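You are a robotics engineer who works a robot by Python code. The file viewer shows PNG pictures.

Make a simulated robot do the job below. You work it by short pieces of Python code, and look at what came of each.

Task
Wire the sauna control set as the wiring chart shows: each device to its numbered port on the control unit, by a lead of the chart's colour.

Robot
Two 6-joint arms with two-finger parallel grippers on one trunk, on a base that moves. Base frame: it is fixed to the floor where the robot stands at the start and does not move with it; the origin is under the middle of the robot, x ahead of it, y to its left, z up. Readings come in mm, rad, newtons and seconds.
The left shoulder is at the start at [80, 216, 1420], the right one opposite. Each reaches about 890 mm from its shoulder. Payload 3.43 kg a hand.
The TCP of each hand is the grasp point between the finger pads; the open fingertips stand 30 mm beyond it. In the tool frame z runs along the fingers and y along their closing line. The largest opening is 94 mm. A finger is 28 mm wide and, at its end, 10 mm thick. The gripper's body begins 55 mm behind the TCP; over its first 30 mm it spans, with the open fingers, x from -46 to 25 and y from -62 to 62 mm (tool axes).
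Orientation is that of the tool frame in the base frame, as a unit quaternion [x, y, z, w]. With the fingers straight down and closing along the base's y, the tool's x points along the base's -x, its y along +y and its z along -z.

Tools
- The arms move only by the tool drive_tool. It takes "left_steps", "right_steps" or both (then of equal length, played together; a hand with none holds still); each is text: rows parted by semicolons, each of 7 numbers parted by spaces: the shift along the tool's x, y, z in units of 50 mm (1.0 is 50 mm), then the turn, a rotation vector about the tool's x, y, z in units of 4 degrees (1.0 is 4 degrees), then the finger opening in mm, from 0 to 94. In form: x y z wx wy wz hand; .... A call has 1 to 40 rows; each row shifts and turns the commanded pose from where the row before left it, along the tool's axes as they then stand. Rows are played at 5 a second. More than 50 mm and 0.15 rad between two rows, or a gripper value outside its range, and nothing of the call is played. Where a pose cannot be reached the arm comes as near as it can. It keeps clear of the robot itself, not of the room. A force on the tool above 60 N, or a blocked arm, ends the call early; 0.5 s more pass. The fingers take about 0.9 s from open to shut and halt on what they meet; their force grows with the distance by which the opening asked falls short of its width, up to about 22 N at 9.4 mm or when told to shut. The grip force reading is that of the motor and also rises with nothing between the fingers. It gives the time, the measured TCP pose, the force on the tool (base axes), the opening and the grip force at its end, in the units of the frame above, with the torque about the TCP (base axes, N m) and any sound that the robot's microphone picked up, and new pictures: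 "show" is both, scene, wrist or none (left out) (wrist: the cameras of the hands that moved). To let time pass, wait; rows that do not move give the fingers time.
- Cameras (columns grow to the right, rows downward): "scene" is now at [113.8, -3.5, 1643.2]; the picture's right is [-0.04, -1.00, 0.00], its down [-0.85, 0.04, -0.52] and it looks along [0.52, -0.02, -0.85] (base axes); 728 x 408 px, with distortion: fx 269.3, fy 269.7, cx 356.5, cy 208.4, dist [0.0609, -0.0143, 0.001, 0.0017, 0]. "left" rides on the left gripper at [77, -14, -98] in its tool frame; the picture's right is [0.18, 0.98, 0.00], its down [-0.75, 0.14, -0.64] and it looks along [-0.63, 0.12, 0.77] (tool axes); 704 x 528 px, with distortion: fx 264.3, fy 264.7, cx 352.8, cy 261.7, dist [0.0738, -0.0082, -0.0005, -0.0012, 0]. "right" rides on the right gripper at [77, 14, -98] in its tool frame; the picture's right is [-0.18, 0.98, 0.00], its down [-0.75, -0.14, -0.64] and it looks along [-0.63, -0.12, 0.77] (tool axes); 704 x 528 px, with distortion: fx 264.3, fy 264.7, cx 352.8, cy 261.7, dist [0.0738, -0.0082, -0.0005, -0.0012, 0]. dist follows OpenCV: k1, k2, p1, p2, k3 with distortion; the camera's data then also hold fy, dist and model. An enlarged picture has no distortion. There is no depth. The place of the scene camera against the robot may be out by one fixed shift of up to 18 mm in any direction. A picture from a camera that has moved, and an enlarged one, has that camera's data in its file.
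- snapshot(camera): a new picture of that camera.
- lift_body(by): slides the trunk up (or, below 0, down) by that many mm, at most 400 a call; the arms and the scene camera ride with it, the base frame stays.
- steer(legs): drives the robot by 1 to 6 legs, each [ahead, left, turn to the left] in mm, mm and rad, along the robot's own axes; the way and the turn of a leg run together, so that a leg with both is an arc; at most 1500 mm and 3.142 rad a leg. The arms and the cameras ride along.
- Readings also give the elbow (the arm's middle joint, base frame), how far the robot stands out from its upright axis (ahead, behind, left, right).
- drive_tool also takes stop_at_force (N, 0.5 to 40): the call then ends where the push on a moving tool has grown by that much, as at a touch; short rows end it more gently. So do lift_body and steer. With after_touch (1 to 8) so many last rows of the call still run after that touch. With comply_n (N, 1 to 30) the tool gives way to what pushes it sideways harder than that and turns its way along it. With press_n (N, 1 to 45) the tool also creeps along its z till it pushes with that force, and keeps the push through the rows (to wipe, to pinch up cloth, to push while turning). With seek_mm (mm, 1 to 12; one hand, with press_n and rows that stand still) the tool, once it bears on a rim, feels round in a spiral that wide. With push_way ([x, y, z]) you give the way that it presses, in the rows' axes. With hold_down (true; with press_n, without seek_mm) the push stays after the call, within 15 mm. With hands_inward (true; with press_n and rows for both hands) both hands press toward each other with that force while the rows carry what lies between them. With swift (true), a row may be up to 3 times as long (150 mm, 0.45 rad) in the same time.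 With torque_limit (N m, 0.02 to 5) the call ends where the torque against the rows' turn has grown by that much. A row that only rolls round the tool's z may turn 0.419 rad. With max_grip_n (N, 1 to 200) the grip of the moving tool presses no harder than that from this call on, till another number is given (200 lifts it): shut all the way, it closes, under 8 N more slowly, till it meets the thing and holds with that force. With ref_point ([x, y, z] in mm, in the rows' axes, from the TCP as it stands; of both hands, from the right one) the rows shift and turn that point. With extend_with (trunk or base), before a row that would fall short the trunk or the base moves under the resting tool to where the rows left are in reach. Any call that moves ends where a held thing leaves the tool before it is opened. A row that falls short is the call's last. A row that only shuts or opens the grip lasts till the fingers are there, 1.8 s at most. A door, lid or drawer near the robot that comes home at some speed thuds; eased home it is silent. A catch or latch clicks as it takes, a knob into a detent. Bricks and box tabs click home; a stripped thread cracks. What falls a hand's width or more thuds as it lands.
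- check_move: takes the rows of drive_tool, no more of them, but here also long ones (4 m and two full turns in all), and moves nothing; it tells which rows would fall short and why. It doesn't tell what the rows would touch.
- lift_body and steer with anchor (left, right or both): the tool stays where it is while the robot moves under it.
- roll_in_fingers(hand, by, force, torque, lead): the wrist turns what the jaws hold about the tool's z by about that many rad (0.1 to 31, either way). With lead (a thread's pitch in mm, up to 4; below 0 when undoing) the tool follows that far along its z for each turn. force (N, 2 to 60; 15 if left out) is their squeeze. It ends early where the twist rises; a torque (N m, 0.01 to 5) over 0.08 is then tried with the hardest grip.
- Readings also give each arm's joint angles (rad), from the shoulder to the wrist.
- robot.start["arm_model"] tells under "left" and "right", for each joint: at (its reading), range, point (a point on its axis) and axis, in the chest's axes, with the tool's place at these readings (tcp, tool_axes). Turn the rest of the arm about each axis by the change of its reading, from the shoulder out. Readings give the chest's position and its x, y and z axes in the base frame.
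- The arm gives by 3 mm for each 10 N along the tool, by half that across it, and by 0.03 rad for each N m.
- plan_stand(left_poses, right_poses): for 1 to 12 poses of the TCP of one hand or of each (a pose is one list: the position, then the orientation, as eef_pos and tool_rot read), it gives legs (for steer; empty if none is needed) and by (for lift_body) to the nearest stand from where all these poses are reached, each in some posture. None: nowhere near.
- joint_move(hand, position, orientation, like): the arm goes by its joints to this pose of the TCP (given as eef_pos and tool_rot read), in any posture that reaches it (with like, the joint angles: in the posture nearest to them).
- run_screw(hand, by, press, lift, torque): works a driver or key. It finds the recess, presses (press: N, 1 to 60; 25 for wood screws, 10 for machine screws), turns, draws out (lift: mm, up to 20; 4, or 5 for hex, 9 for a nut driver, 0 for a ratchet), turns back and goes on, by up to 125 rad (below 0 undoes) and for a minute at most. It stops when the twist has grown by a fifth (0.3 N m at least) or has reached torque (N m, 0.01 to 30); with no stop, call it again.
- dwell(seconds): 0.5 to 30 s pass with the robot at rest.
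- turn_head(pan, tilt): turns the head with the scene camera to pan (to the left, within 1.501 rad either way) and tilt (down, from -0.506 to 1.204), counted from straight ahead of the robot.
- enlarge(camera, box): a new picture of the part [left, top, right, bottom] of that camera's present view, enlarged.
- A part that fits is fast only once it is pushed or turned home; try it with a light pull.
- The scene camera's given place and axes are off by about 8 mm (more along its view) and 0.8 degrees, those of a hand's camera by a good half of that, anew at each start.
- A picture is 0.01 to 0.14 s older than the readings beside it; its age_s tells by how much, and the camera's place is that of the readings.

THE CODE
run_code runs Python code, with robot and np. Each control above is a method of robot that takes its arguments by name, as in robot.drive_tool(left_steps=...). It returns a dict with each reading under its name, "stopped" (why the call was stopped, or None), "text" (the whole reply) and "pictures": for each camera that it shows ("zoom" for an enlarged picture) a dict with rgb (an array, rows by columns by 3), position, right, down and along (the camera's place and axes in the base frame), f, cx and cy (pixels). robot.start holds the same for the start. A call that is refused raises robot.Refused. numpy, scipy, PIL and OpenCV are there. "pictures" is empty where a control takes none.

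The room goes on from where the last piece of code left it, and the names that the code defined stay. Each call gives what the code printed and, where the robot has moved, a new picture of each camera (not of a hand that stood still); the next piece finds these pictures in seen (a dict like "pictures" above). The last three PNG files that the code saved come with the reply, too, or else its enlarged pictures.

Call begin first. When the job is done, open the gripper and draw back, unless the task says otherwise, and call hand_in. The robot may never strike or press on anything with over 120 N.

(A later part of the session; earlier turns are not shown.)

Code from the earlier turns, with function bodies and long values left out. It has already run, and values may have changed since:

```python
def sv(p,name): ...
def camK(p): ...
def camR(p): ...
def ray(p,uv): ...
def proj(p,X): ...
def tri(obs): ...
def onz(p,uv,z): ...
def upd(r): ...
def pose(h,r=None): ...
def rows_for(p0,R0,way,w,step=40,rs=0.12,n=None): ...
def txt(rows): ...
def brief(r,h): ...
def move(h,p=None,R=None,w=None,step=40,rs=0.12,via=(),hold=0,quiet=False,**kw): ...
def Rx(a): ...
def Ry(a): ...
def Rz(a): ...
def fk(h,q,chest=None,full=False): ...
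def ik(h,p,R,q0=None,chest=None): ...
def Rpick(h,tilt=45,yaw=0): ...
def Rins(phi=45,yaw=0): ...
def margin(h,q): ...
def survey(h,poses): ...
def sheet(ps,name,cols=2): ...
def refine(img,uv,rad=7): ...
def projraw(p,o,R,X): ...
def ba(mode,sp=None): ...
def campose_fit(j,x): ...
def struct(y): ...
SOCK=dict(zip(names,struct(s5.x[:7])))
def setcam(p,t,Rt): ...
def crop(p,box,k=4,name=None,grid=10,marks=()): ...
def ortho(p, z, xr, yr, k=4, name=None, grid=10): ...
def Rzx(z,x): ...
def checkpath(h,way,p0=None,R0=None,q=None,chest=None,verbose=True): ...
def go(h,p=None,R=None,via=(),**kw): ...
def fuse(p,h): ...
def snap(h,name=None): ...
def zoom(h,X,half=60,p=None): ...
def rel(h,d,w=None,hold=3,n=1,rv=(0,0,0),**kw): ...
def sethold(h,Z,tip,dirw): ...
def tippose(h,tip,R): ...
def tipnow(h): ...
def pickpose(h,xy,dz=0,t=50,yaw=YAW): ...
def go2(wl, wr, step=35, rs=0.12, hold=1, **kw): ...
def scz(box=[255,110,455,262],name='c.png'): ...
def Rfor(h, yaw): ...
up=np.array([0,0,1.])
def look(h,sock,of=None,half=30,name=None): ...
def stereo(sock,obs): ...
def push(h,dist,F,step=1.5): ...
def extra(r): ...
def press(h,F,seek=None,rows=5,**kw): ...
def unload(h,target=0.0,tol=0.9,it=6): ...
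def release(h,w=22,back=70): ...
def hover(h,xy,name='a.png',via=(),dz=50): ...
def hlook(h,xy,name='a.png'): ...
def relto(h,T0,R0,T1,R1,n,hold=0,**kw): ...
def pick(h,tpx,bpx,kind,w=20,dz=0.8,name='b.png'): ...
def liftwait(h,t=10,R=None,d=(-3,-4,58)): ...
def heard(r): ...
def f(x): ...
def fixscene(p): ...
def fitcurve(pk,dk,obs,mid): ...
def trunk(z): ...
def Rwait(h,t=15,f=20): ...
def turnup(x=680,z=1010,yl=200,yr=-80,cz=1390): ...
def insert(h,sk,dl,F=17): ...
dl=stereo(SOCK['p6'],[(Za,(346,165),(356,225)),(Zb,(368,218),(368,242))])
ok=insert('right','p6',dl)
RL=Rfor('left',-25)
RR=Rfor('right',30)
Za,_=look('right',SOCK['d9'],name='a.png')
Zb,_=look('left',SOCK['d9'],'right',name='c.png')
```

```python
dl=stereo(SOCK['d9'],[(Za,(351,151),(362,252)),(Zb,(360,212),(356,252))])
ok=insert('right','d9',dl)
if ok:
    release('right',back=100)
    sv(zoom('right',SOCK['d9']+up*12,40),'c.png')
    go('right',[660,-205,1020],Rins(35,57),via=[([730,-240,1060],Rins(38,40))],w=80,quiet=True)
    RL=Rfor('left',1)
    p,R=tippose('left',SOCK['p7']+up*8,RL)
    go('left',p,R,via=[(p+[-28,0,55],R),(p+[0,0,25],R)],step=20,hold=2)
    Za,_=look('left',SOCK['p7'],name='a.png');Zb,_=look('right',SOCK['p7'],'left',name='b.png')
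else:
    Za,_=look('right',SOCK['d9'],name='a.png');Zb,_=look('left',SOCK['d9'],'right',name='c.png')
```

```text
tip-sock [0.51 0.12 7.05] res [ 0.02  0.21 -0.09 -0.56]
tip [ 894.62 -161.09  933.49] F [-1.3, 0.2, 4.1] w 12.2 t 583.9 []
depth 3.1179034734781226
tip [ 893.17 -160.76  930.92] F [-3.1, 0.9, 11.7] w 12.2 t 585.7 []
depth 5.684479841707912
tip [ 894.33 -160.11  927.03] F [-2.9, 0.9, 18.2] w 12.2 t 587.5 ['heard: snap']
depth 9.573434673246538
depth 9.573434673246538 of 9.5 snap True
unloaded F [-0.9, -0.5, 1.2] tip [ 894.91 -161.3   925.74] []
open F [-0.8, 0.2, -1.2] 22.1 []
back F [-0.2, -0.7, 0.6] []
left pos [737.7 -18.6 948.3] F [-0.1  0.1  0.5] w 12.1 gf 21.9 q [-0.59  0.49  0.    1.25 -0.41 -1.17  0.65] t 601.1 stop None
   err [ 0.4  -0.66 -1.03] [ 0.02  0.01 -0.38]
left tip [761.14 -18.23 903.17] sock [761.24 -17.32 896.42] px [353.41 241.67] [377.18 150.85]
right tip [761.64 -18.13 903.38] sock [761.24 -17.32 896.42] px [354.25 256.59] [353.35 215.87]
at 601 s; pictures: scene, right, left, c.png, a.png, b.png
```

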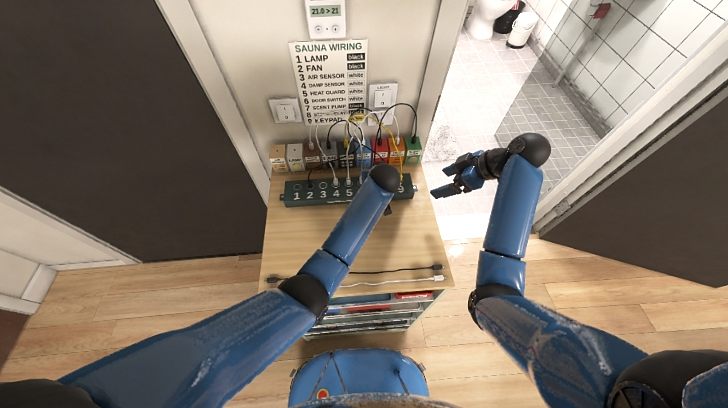

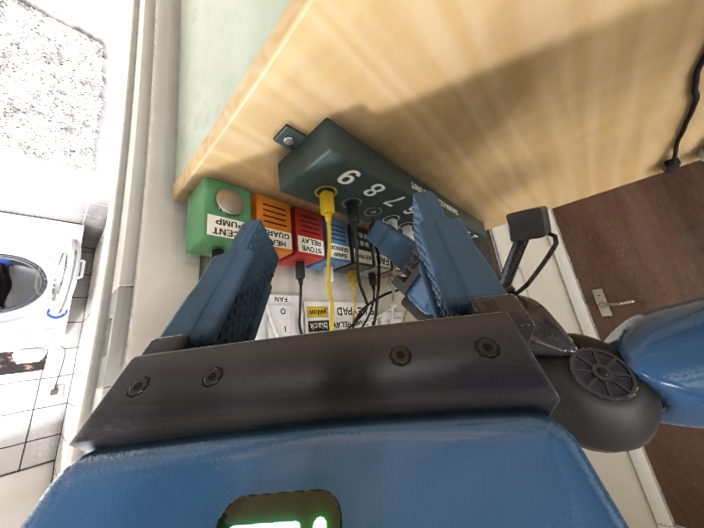

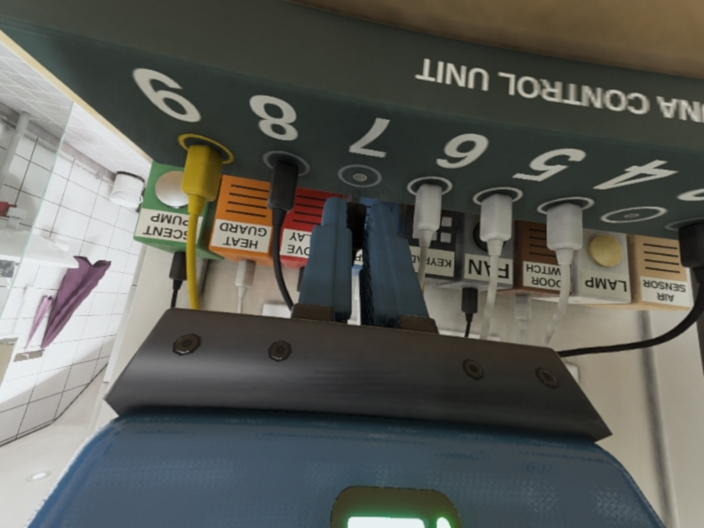

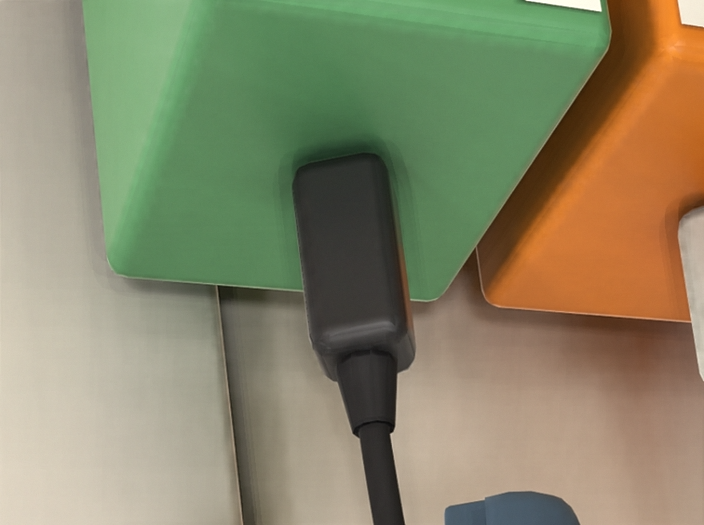

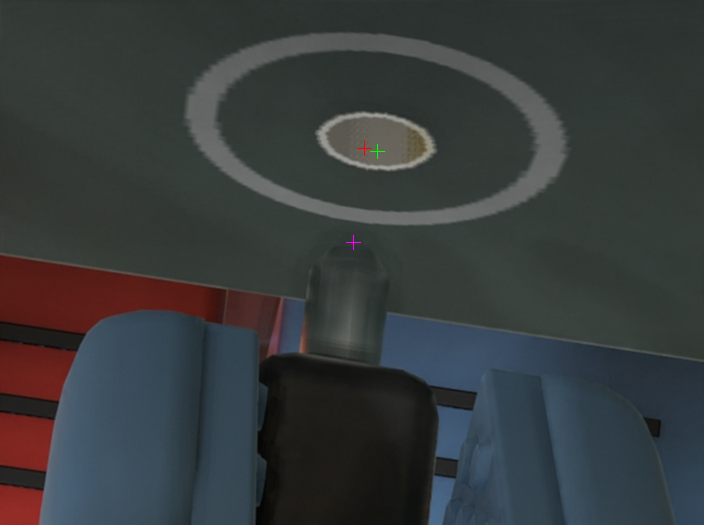

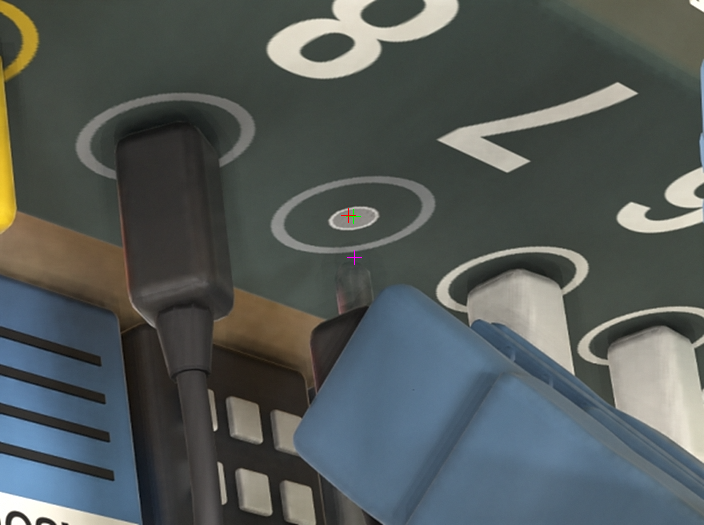

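```python
dl=stereo(SOCK['p7'],[(Za,(376,141),(350,247)),(Zb,(353,218),(352,263))])
ok=insert('left','p7',dl)
if ok:
    release('left',w=20);sv(zoom('left',SOCK['p7']+up*12,40),'b.png')
    go('right',[560,-230,1000],Rins(38,15),quiet=True,w=34)
    go('left',[560,290,990],Rins(38,-10),via=[([620,40,1015],Rins(40,0))],quiet=True,w=34)
    scz([255,80,455,232])
    trunk(1500)
    hover('left',(458,277),dz=45)
```

```text
tip-sock [ 0.81 -0.83  7.42] res [ 0.02  0.25  0.02 -0.58]
tip [760.33 -17.01 893.79] F [-0.4, -0.4, 4.8] w 12.1 t 603.8 []
depth 2.1662887256721888
tip [762.3  -17.09 887.81] F [-2.4, 0.7, -0.4] w 12.1 t 613.8 ['the left tool went since the first touch: [-0.2, 1.1, -6.2]', 'heard: snap', 'stopped in row 5 (left hand): it sank and bears again, or is held from two sides; the commanded pose is now the measured one']
depth 8.154332645362729
tip [762.85 -16.78 886.55] F [-4.8, 2.9, 15.4] w 12.1 t 615.6 []
depth 9.408032447378105
depth 9.408032447378105 of 9.5 snap True
unloaded F [0.0, 0.4, 0.4] tip [761.79 -17.29 886.32] []
open F [-0.3, -0.5, -0.2] 20.2 []
back F [-0.4, -0.5, -0.5] []
chest [92.0, 56.9, 1498.5] None
at 635 s; pictures: scene, right, left, b.png, c.png, a.png
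```

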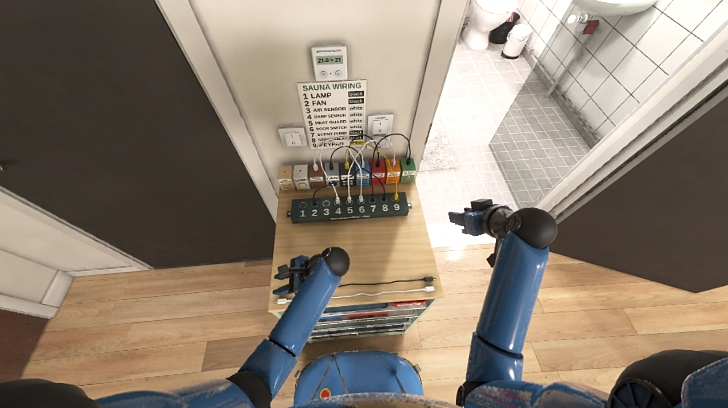

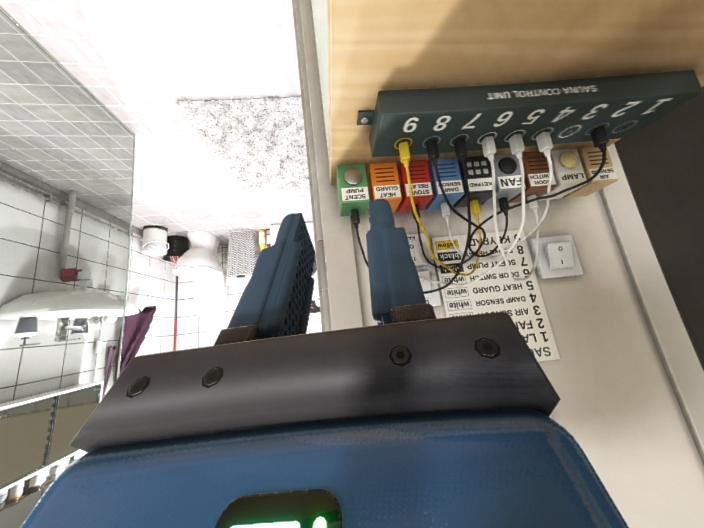

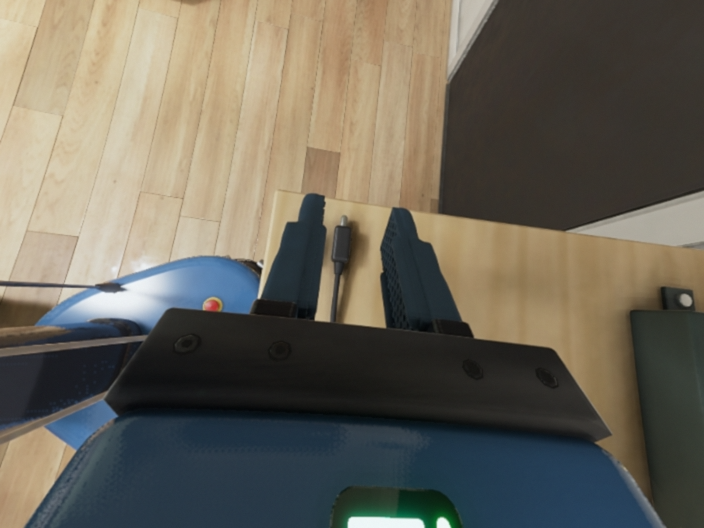

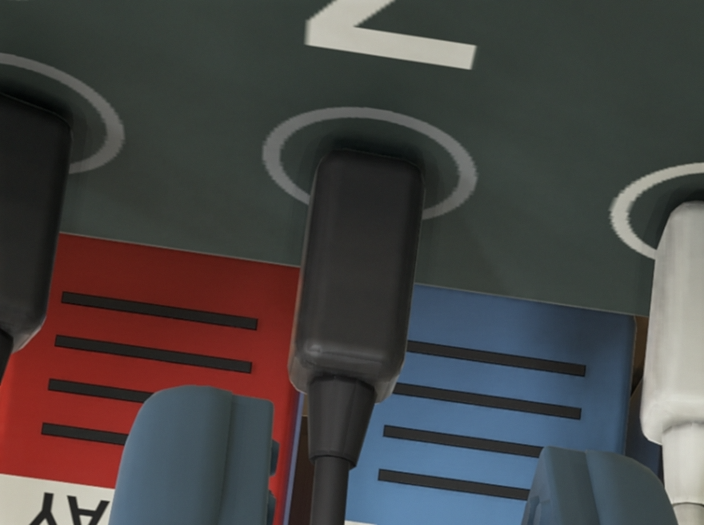

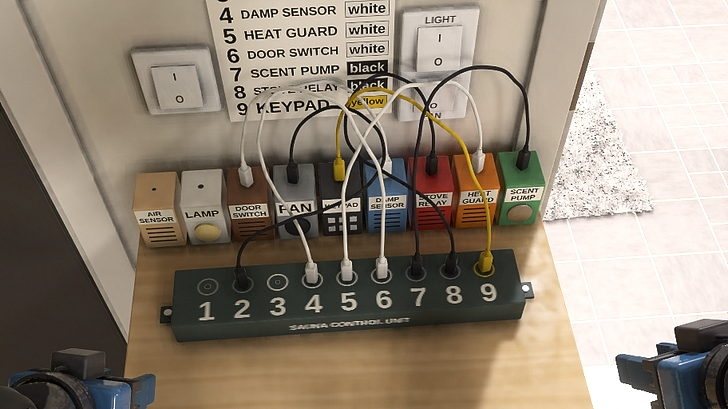

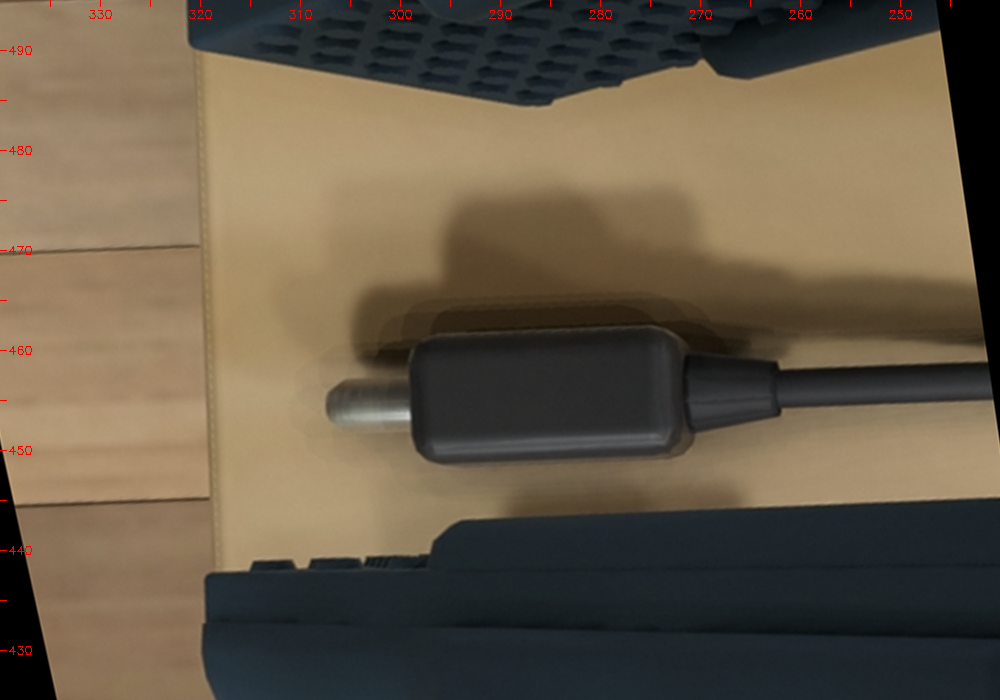

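```python
pick('left',(325,405),(780,388),'K',dz=0.5)
liftwait('left',R=Rwait('left',15,12),d=(0,-3,58))
hover('right',(477,-169),via=[([510,-180,990],Rins(35,0))],dz=45)
```

```text
tip [454.5 307.5] yaw 2.1397261406035386
corner [456.44 277.69 861.7 ] want [455.64 277.12] 861.8 F [0.0, 0.2, 0.2] []
w 12.0 gf 22.1 F [0.0, 0.5, 0.2]
{'tip': array([ 9.7 ,  0.2 , 48.61]), 'd': array([0.64, 0.  , 0.77]), 'kind': 'K'}
at 646 s; pictures: scene, right, left, b.png, a.png
```

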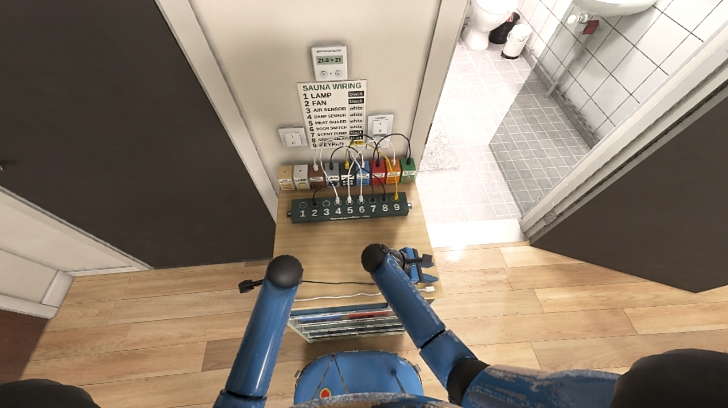

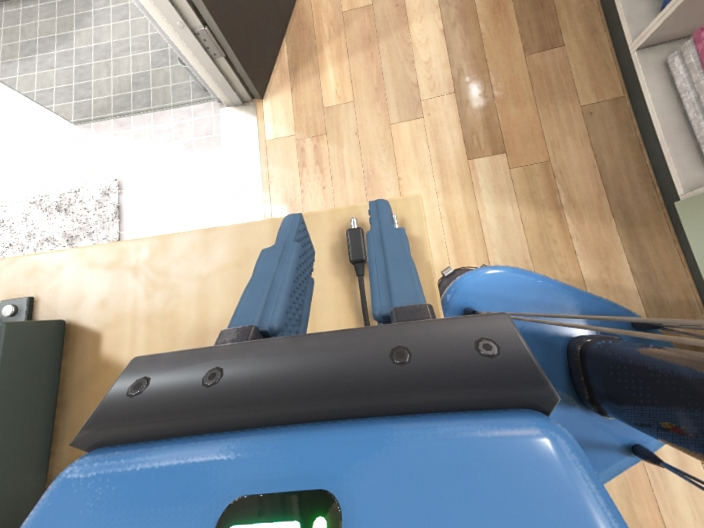

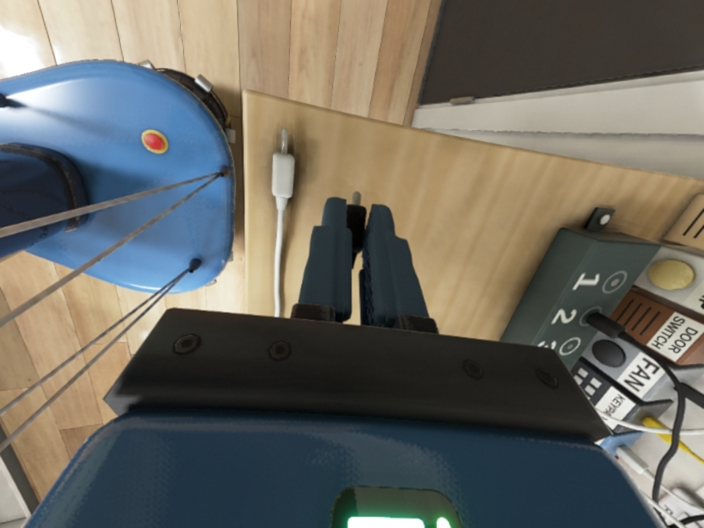

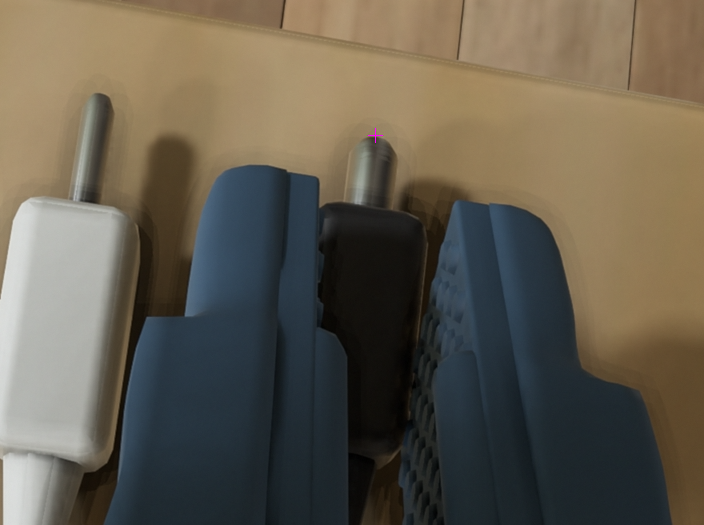

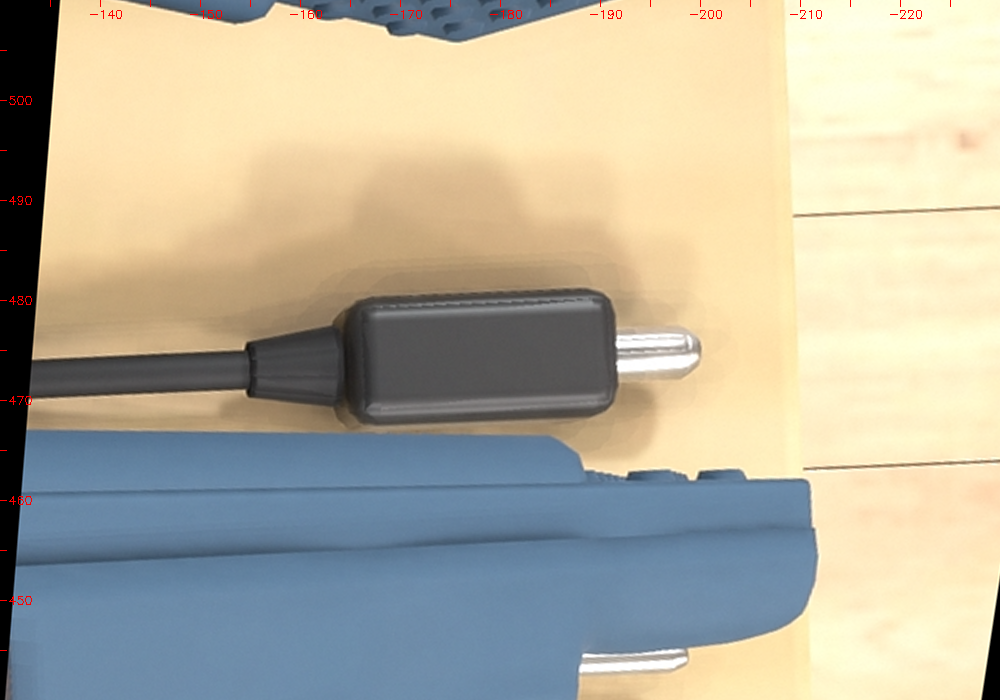

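```python
pick('right',(701,352),(247,370),'K',dz=0.4)
turnup(x=610,z=960,yl=220,yr=-70)
RL=Rfor('left',-25);RR=Rfor('right',25)
go2([tippose('left',[730,290,1045],RL),tippose('left',[850,275,1040],RL),tippose('left',[877,250,1020],RL)],[tippose('right',[660,20,1045],RR),tippose('right',[690,60,1045],RR),tippose('right',[690,60,1040],RR)],step=25,hold=0)
go2([tippose('left',SOCK['d2']+up*8,RL)],[tippose('right',[690,65,995],RR)],step=12,hold=2,stop_at_force=5)
Za,_=look('left',SOCK['d2'],name='a.png');Zb,_=look('right',SOCK['d2'],'left',name='c.png')
```

```text
tip [ 474.8 -200.1] yaw 2.270449670665107
corner [ 473.42 -170.04  861.38] want [ 473.6  -169.72] 861.6999999999999 F [0.0, -0.9, 0.5] []
w 12.0 gf 22.2 F [0.7, 0.8, -0.3]
{'tip': array([10.3 ,  0.2 , 48.81]), 'd': array([0.64, 0.  , 0.77]), 'kind': 'K'}
left pos [ 586.5  217.4 1112.5] F [-0.1  1.1  0.1] w 12.0 gf 21.7 q [-0.21 -0.1   0.    2.22 -0.16 -1.44  0.21] t 656.6 stop None
right pos [ 586.2  -72.4 1113.8] F [ 1.1  0.1 -0.5] w 12.0 gf 21.9 q [-0.28 -0.09  0.    2.21 -0.15 -1.44  0.21] t 656.6 stop None
chest [91.4, 56.1, 1391.1] None
left pos [ 855.5  261.3 1061.4] F [-0.3  0.  -0.1] w 12.0 gf 22.3 q [ 0.08  0.69  0.    1.26  0.33 -1.34 -0.48] t 661.9 stop None
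right pos [ 667.7   51.5 1083.2] F [-0.7  0.6 -0.3] w 12.0 gf 21.9 q [-0.39  0.31  0.    1.99  0.02 -1.6  -0.03] t 661.9 stop None
left pos [857.6 254.4 986.7] F [ 0.4  0.  -0.3] w 12.0 gf 22.0 q [ 0.06  0.65  0.    1.09  0.35 -1.14 -0.55] t 665.6 stop None
right pos [ 671.7   54.8 1037.9] F [0.6 0.1 0.7] w 12.0 gf 22.4 q [-0.39  0.25  0.    1.91  0.04 -1.46 -0.04] t 665.6 stop None
left tip [878.28 244.19 943.22] sock [878.32 245.51 935.42] px [351.43 252.16] [383.32 143.15]
right tip [879.02 244.61 943.08] sock [878.32 245.51 935.42] px [350.77 257.6 ] [349.92 213.51]
at 666 s; pictures: scene, right, left, b.png, a.png, c.png
```

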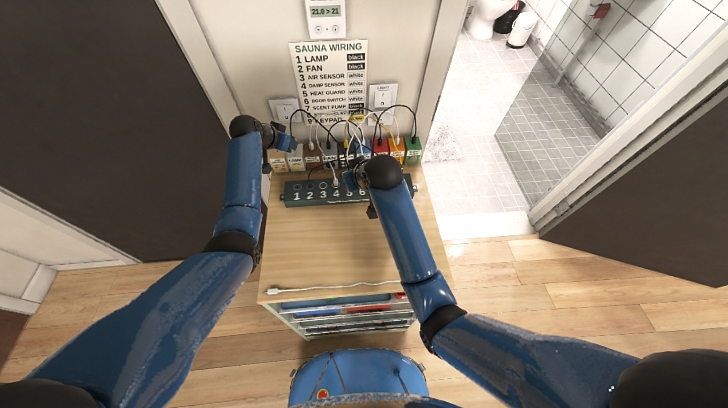

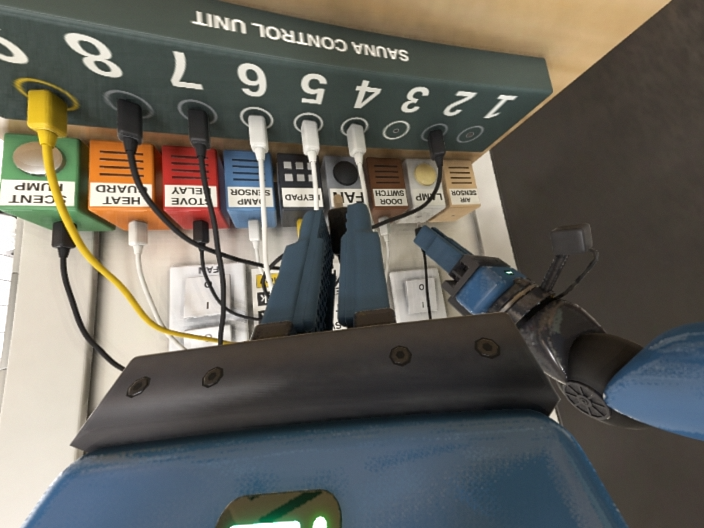

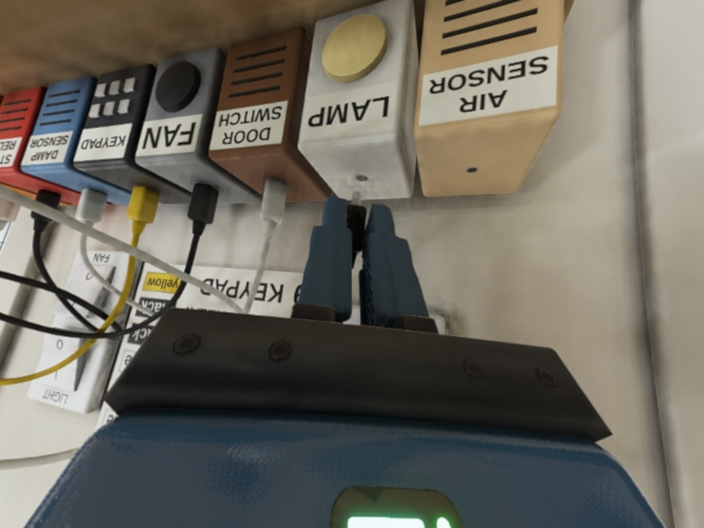

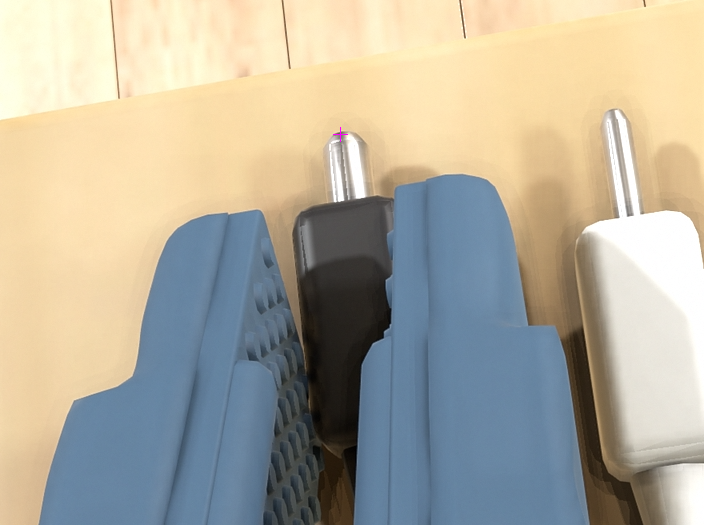

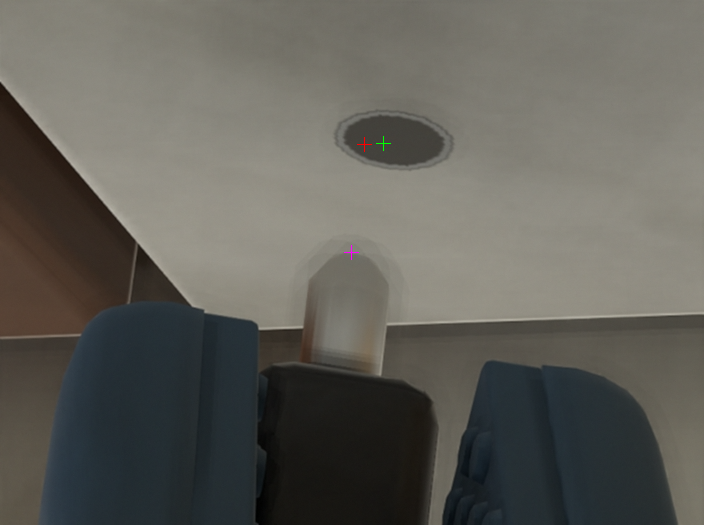

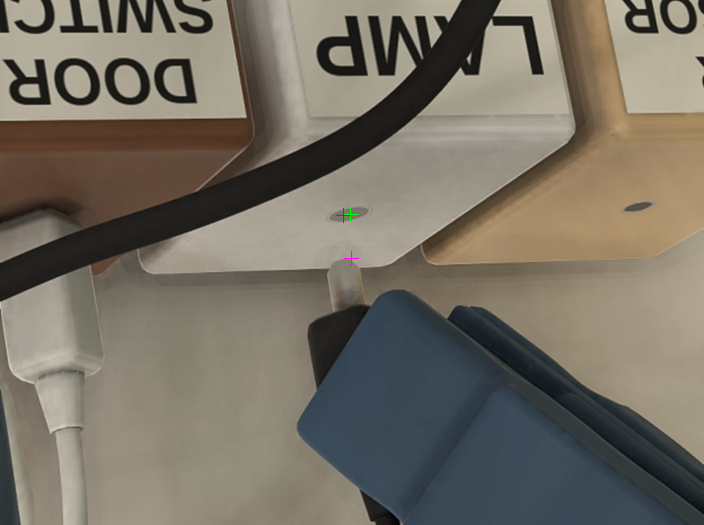

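```python
dl=stereo(SOCK['d2'],[(Za,(394,140),(351,253)),(Zb,(349,214),(343,259))])
ok=insert('left','d2',dl)
if ok:
    release('left',back=110)
    sv(zoom('left',SOCK['d2']+up*12,40),'c.png')
    go('left',[700,425,1010],Rins(35,-70),via=[([730,360,1070],Rins(38,-45))],w=80,quiet=True)
    RR=Rfor('right',7)
    p,R=tippose('right',SOCK['p1']+up*8,RR)
    go('right',p,R,via=[(p+[-60,-60,80],R),(p+[-28,0,55],R),(p+[0,0,25],R)],step=20,hold=2)
    Za,_=look('right',SOCK['p1'],name='a.png');Zb,_=look('left',SOCK['p1'],'right',name='b.png')
else:
    Za,_=look('left',SOCK['d2'],name='a.png');Zb,_=look('right',SOCK['d2'],'left',name='c.png')
```

```text
tip-sock [ 0.63 -2.29  7.75] res [-0.02  0.19  0.06 -0.49]
tip [877.37 247.06 932.56] F [-1.3, 0.0, 5.0] w 12.0 t 668.4 []
depth 2.7769622054594265
tip [878.03 245.59 930.36] F [-2.7, -0.3, 12.3] w 12.0 t 670.2 []
depth 4.979447190351493
tip [877.99 246.59 925.07] F [-3.5, 0.2, 17.7] w 12.0 t 672.0 ['heard: snap']
depth 10.26936153942654
depth 10.26936153942654 of 9.5 snap True
unloaded F [0.3, -0.2, 0.8] tip [877.97 246.09 925.33] []
open F [0.3, -0.3, -0.6] 22.1 []
back F [-0.2, 0.1, -0.2] []
right pos [728.2 230.4 949.6] F [ 0.5 -0.1 -0.7] w 12.0 gf 21.8 q [-0.72  0.65  0.    0.98 -0.42 -1.06  0.69] t 686.8 stop None
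   err [ 0.35 -1.02  1.17] [0.01 0.04 0.33]
right tip [751.88 233.83 904.71] sock [751.14 234.48 896.42] px [350.91 257.83] [346.29 137.37]
left tip [751.43 233.6  905.57] sock [751.14 234.48 896.42] px [359.37 264.91] [368.02 204.65]
at 687 s; pictures: scene, right, left, c.png, a.png, b.png
```

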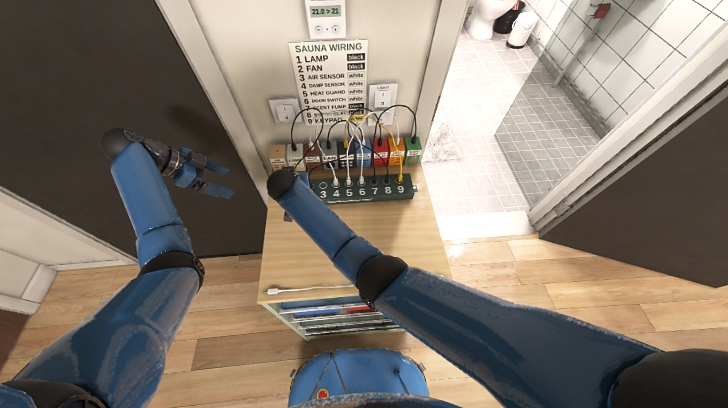

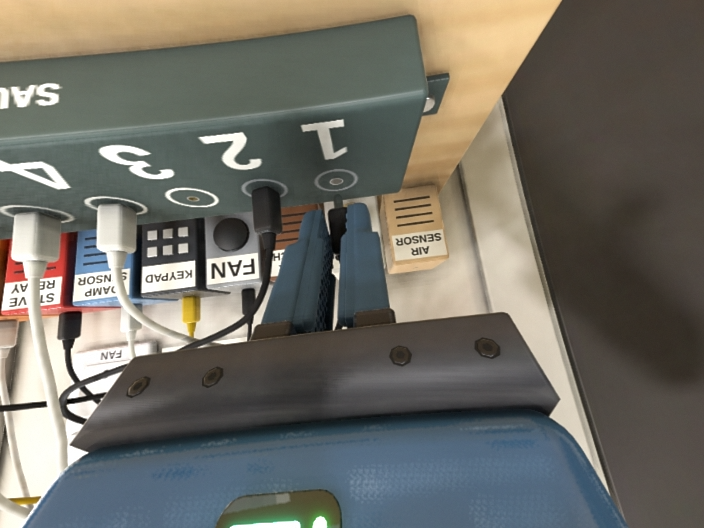

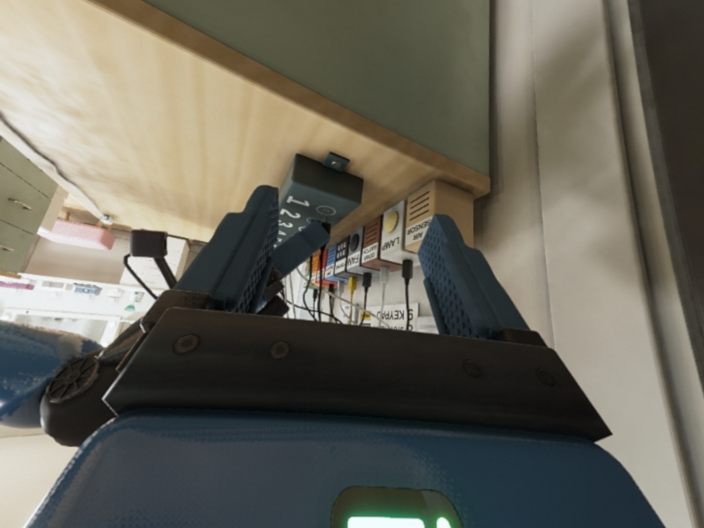

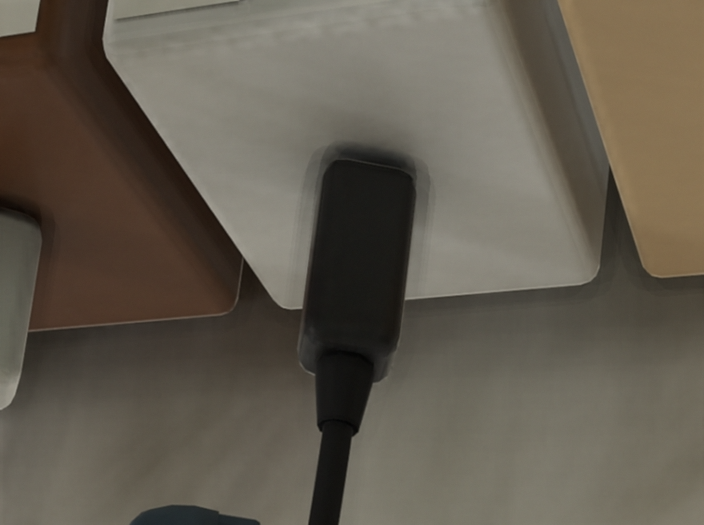

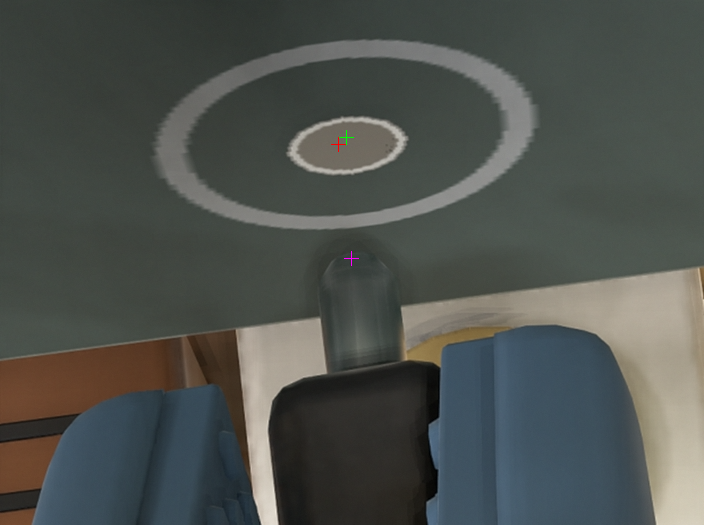

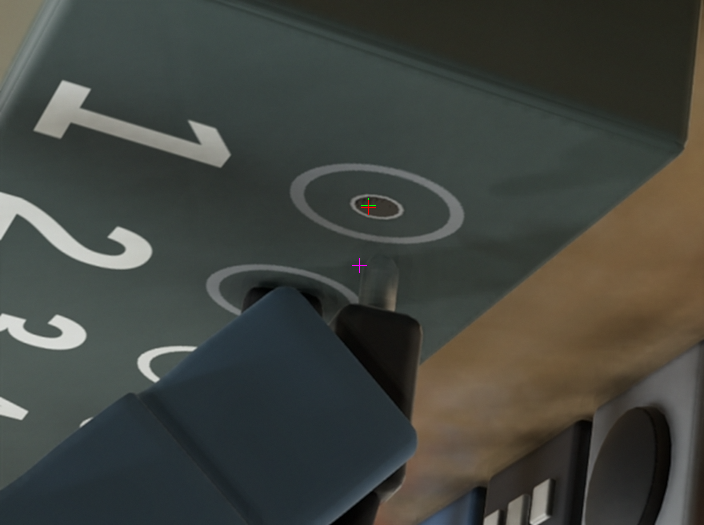

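```python
dl=stereo(SOCK['p1'],[(Za,(347,146),(357,251)),(Zb,(377,207),(381,256))])
ok=insert('right','p1',dl)
if ok:
    release('right',w=20);sv(zoom('right',SOCK['p1']+up*12,40),'b.png')
    go('right',[560,-230,1000],Rins(38,15),via=[([620,160,1015],Rins(40,8))],quiet=True,w=34)
    go('left',[550,300,990],Rins(38,-10),quiet=True,w=34)
    scz([255,80,455,232])
    trunk(1503)
    hover('left',(426,271),dz=42)
```

```text
tip-sock [ 1.64 -0.2   6.87] res [-0.15  0.92 -0.3  -2.01]
tip [749.61 234.25 893.72] F [1.0, -1.7, 5.5] w 12.0 t 689.9 []
depth 4.976741176461928
tip [750.68 234.03 888.72] F [0.1, -4.7, 16.2] w 12.0 t 691.7 ['heard: snap']
depth 9.976190668795084
depth 9.976190668795084 of 9.5 snap True
unloaded F [-0.1, 1.9, 0.6] tip [751.25 234.59 887.67] []
open F [-0.4, -0.4, -0.1] 20.1 []
back F [-0.6, -0.4, 0.2] []
chest [91.5, 55.9, 1503.8] None
at 710 s; pictures: scene, right, left, b.png, c.png, a.png
```

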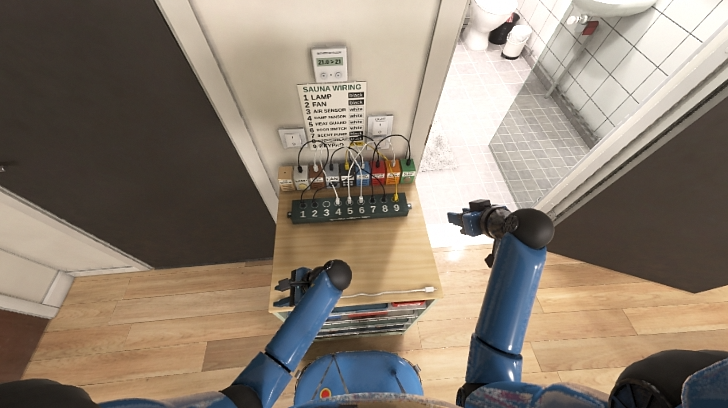

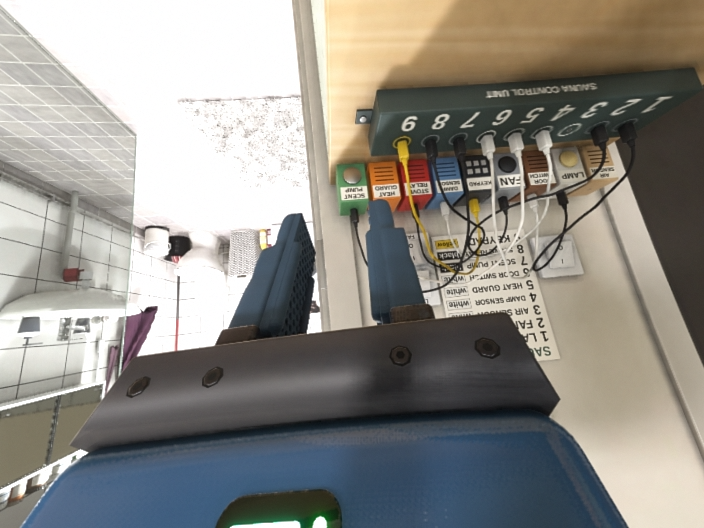

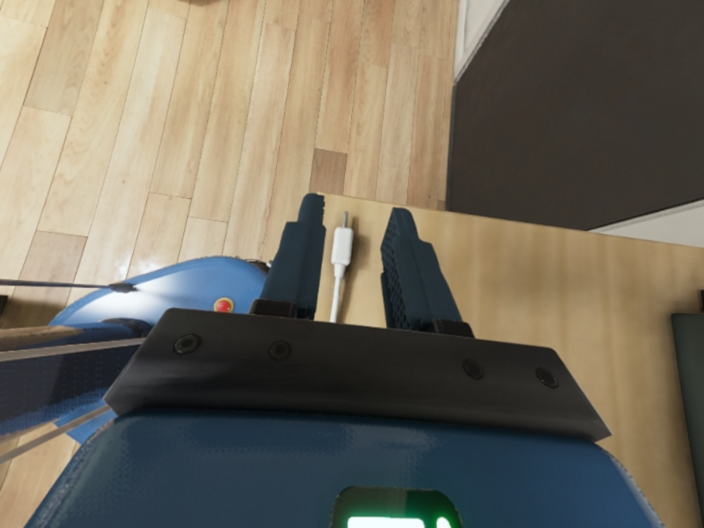

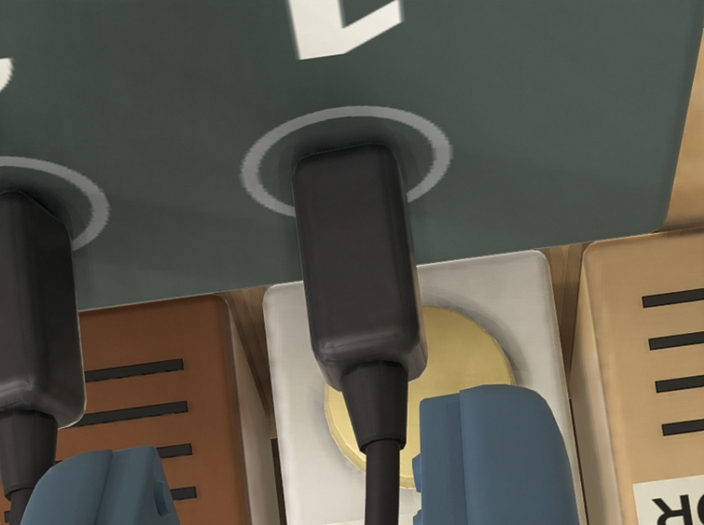

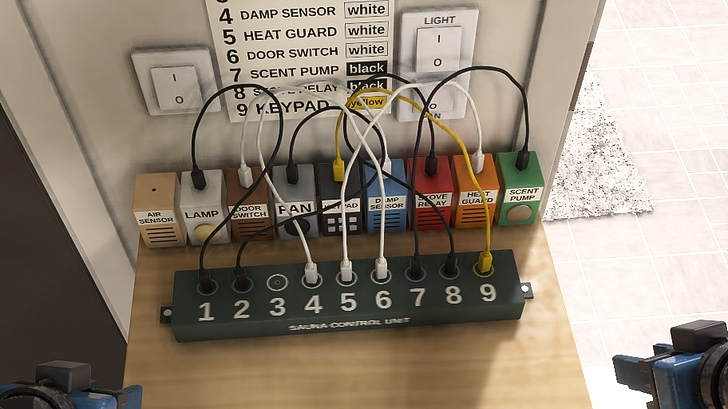

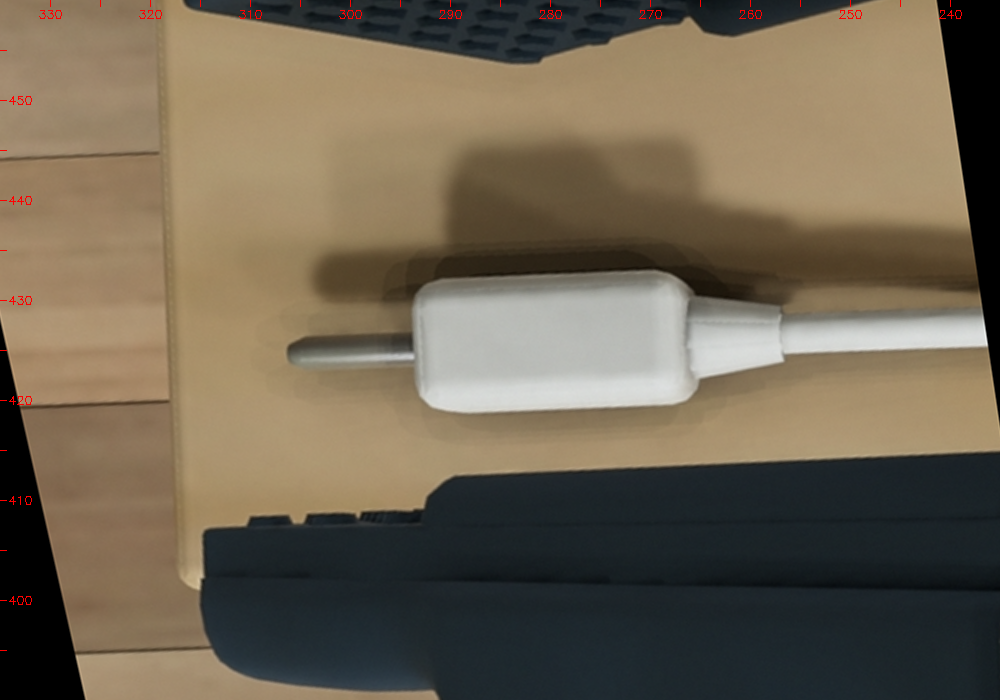

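```python
pick('left',(286,352),(783,333),'W',dz=0.5)
liftwait('left',R=Rwait('left',15,12),d=(3,-3,58))
hover('right',(445,-166),via=[([490,-180,985],Rins(35,0))],dz=42)
```

```text
tip [424.8 306.4] yaw 2.1893157774477126
corner [425.89 268.65 862.49] want [426.13 271.63] 861.8 F [0.3, -0.1, -0.3] []
w 12.0 gf 21.6 F [0.6, 0.8, 0.4]
{'tip': array([12.89,  0.2 , 54.02]), 'd': array([0.64, 0.  , 0.77]), 'kind': 'W'}
at 722 s; pictures: scene, right, left, b.png, a.png
```

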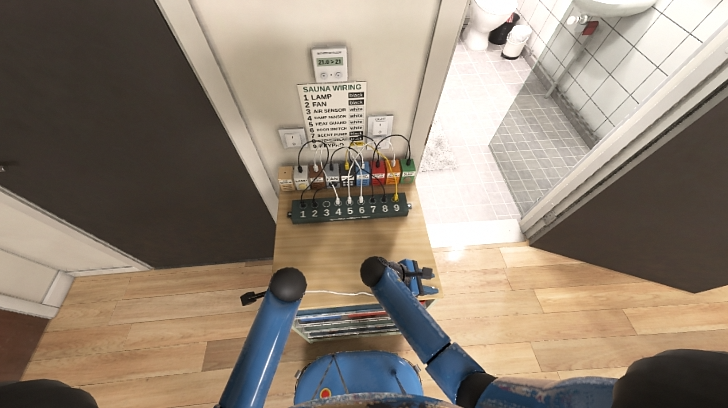

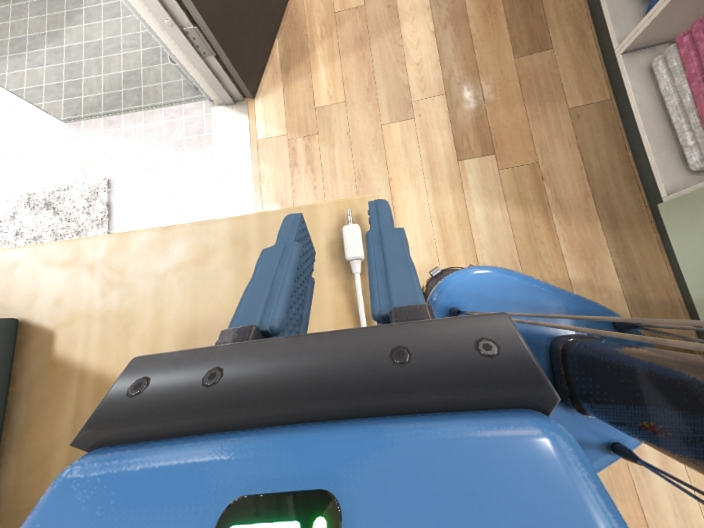

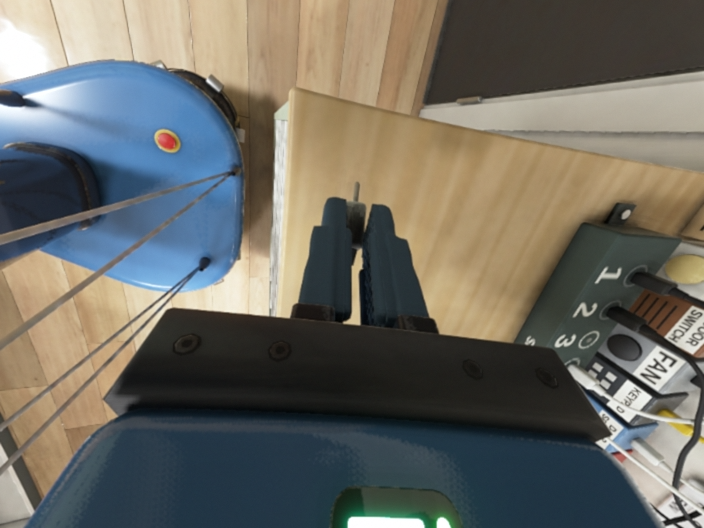

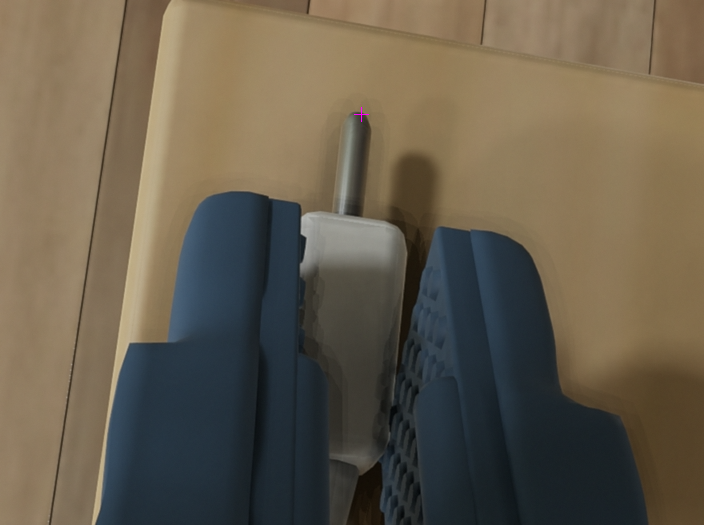

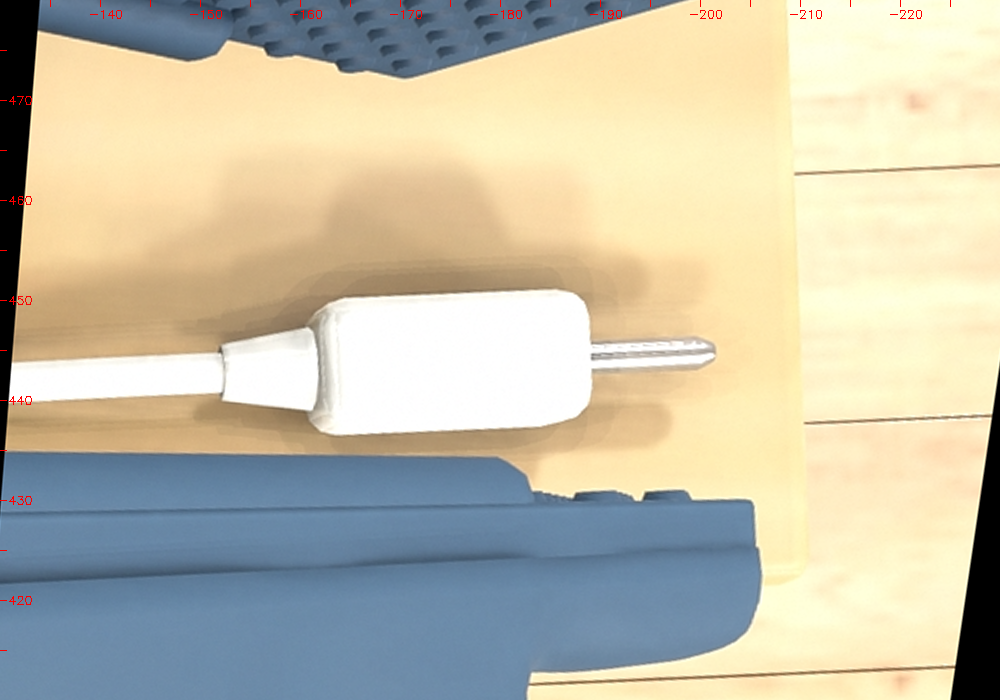

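```python
pick('right',(716,351),(221,373),'W',dz=0.4)
turnup(x=600,z=955,yl=220,yr=-70)
RL=Rfor('left',-20);RR=Rfor('right',25)
go2([tippose('left',[720,320,1045],RL),tippose('left',[845,325,1040],RL),tippose('left',[874,307,1020],RL)],[tippose('right',[655,50,1045],RR),tippose('right',[690,120,1045],RR),tippose('right',[690,120,1040],RR)],step=25,hold=0)
go2([tippose('left',SOCK['d1']+up*8,RL)],[tippose('right',[690,120,995],RR)],step=12,hold=2,stop_at_force=5)
Za,_=look('left',SOCK['d1'],name='a.png');Zb,_=look('right',SOCK['d1'],'left',name='c.png')
```

```text
tip [ 444.9 -201.6] yaw 2.5448043798130824
corner [ 442.81 -169.15  861.73] want [ 443.35 -166.83] 861.6999999999999 F [-0.8, -0.5, -0.4] []
w 12.1 gf 21.5 F [-0.1, -0.4, 0.9]
{'tip': array([12.01,  0.2 , 51.38]), 'd': array([0.64, 0.  , 0.77]), 'kind': 'W'}
left pos [ 576.8  220.8 1117.9] F [-0.4  0.  -0.3] w 12.0 gf 21.9 q [-0.2  -0.12  0.    2.25 -0.15 -1.46  0.21] t 732.4 stop None
right pos [ 576.8  -71.6 1117.8] F [ 0.7 -0.2  0.5] w 12.1 gf 21.7 q [-0.29 -0.12  0.    2.24 -0.16 -1.44  0.22] t 732.4 stop None
chest [92.5, 56.5, 1389.7] None
left pos [ 850.5  315.3 1069.4] F [ 0.1  0.3 -0.5] w 12.0 gf 22.0 q [ 0.16  0.68  0.    1.32  0.33 -1.36 -0.47] t 738.2 stop None
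right pos [ 668.9  110.8 1087. ] F [0.4 0.6 0. ] w 12.1 gf 22.2 q [-0.51  0.38  0.    1.9  -0.05 -1.58  0.06] t 738.2 stop None
left pos [851.9 311.7 992.5] F [ 0.3  0.2 -0.1] w 12.0 gf 22.1 q [ 0.15  0.64  0.    1.14  0.34 -1.17 -0.54] t 742.2 stop None
right pos [ 669.5  107.9 1041.5] F [ 0.1  0.2 -0.2] w 12.1 gf 22.2 q [-0.51  0.31  0.    1.83 -0.05 -1.46  0.06] t 742.2 stop None
left tip [875.2  303.8  942.14] sock [875.99 303.47 935.42] px [358.78 242.01] [366.57 156.14]
right tip [875.33 303.44 942.83] sock [875.99 303.47 935.42] px [360.   262.42] [350.66 222.99]
at 742 s; pictures: scene, right, left, b.png, a.png, c.png
```

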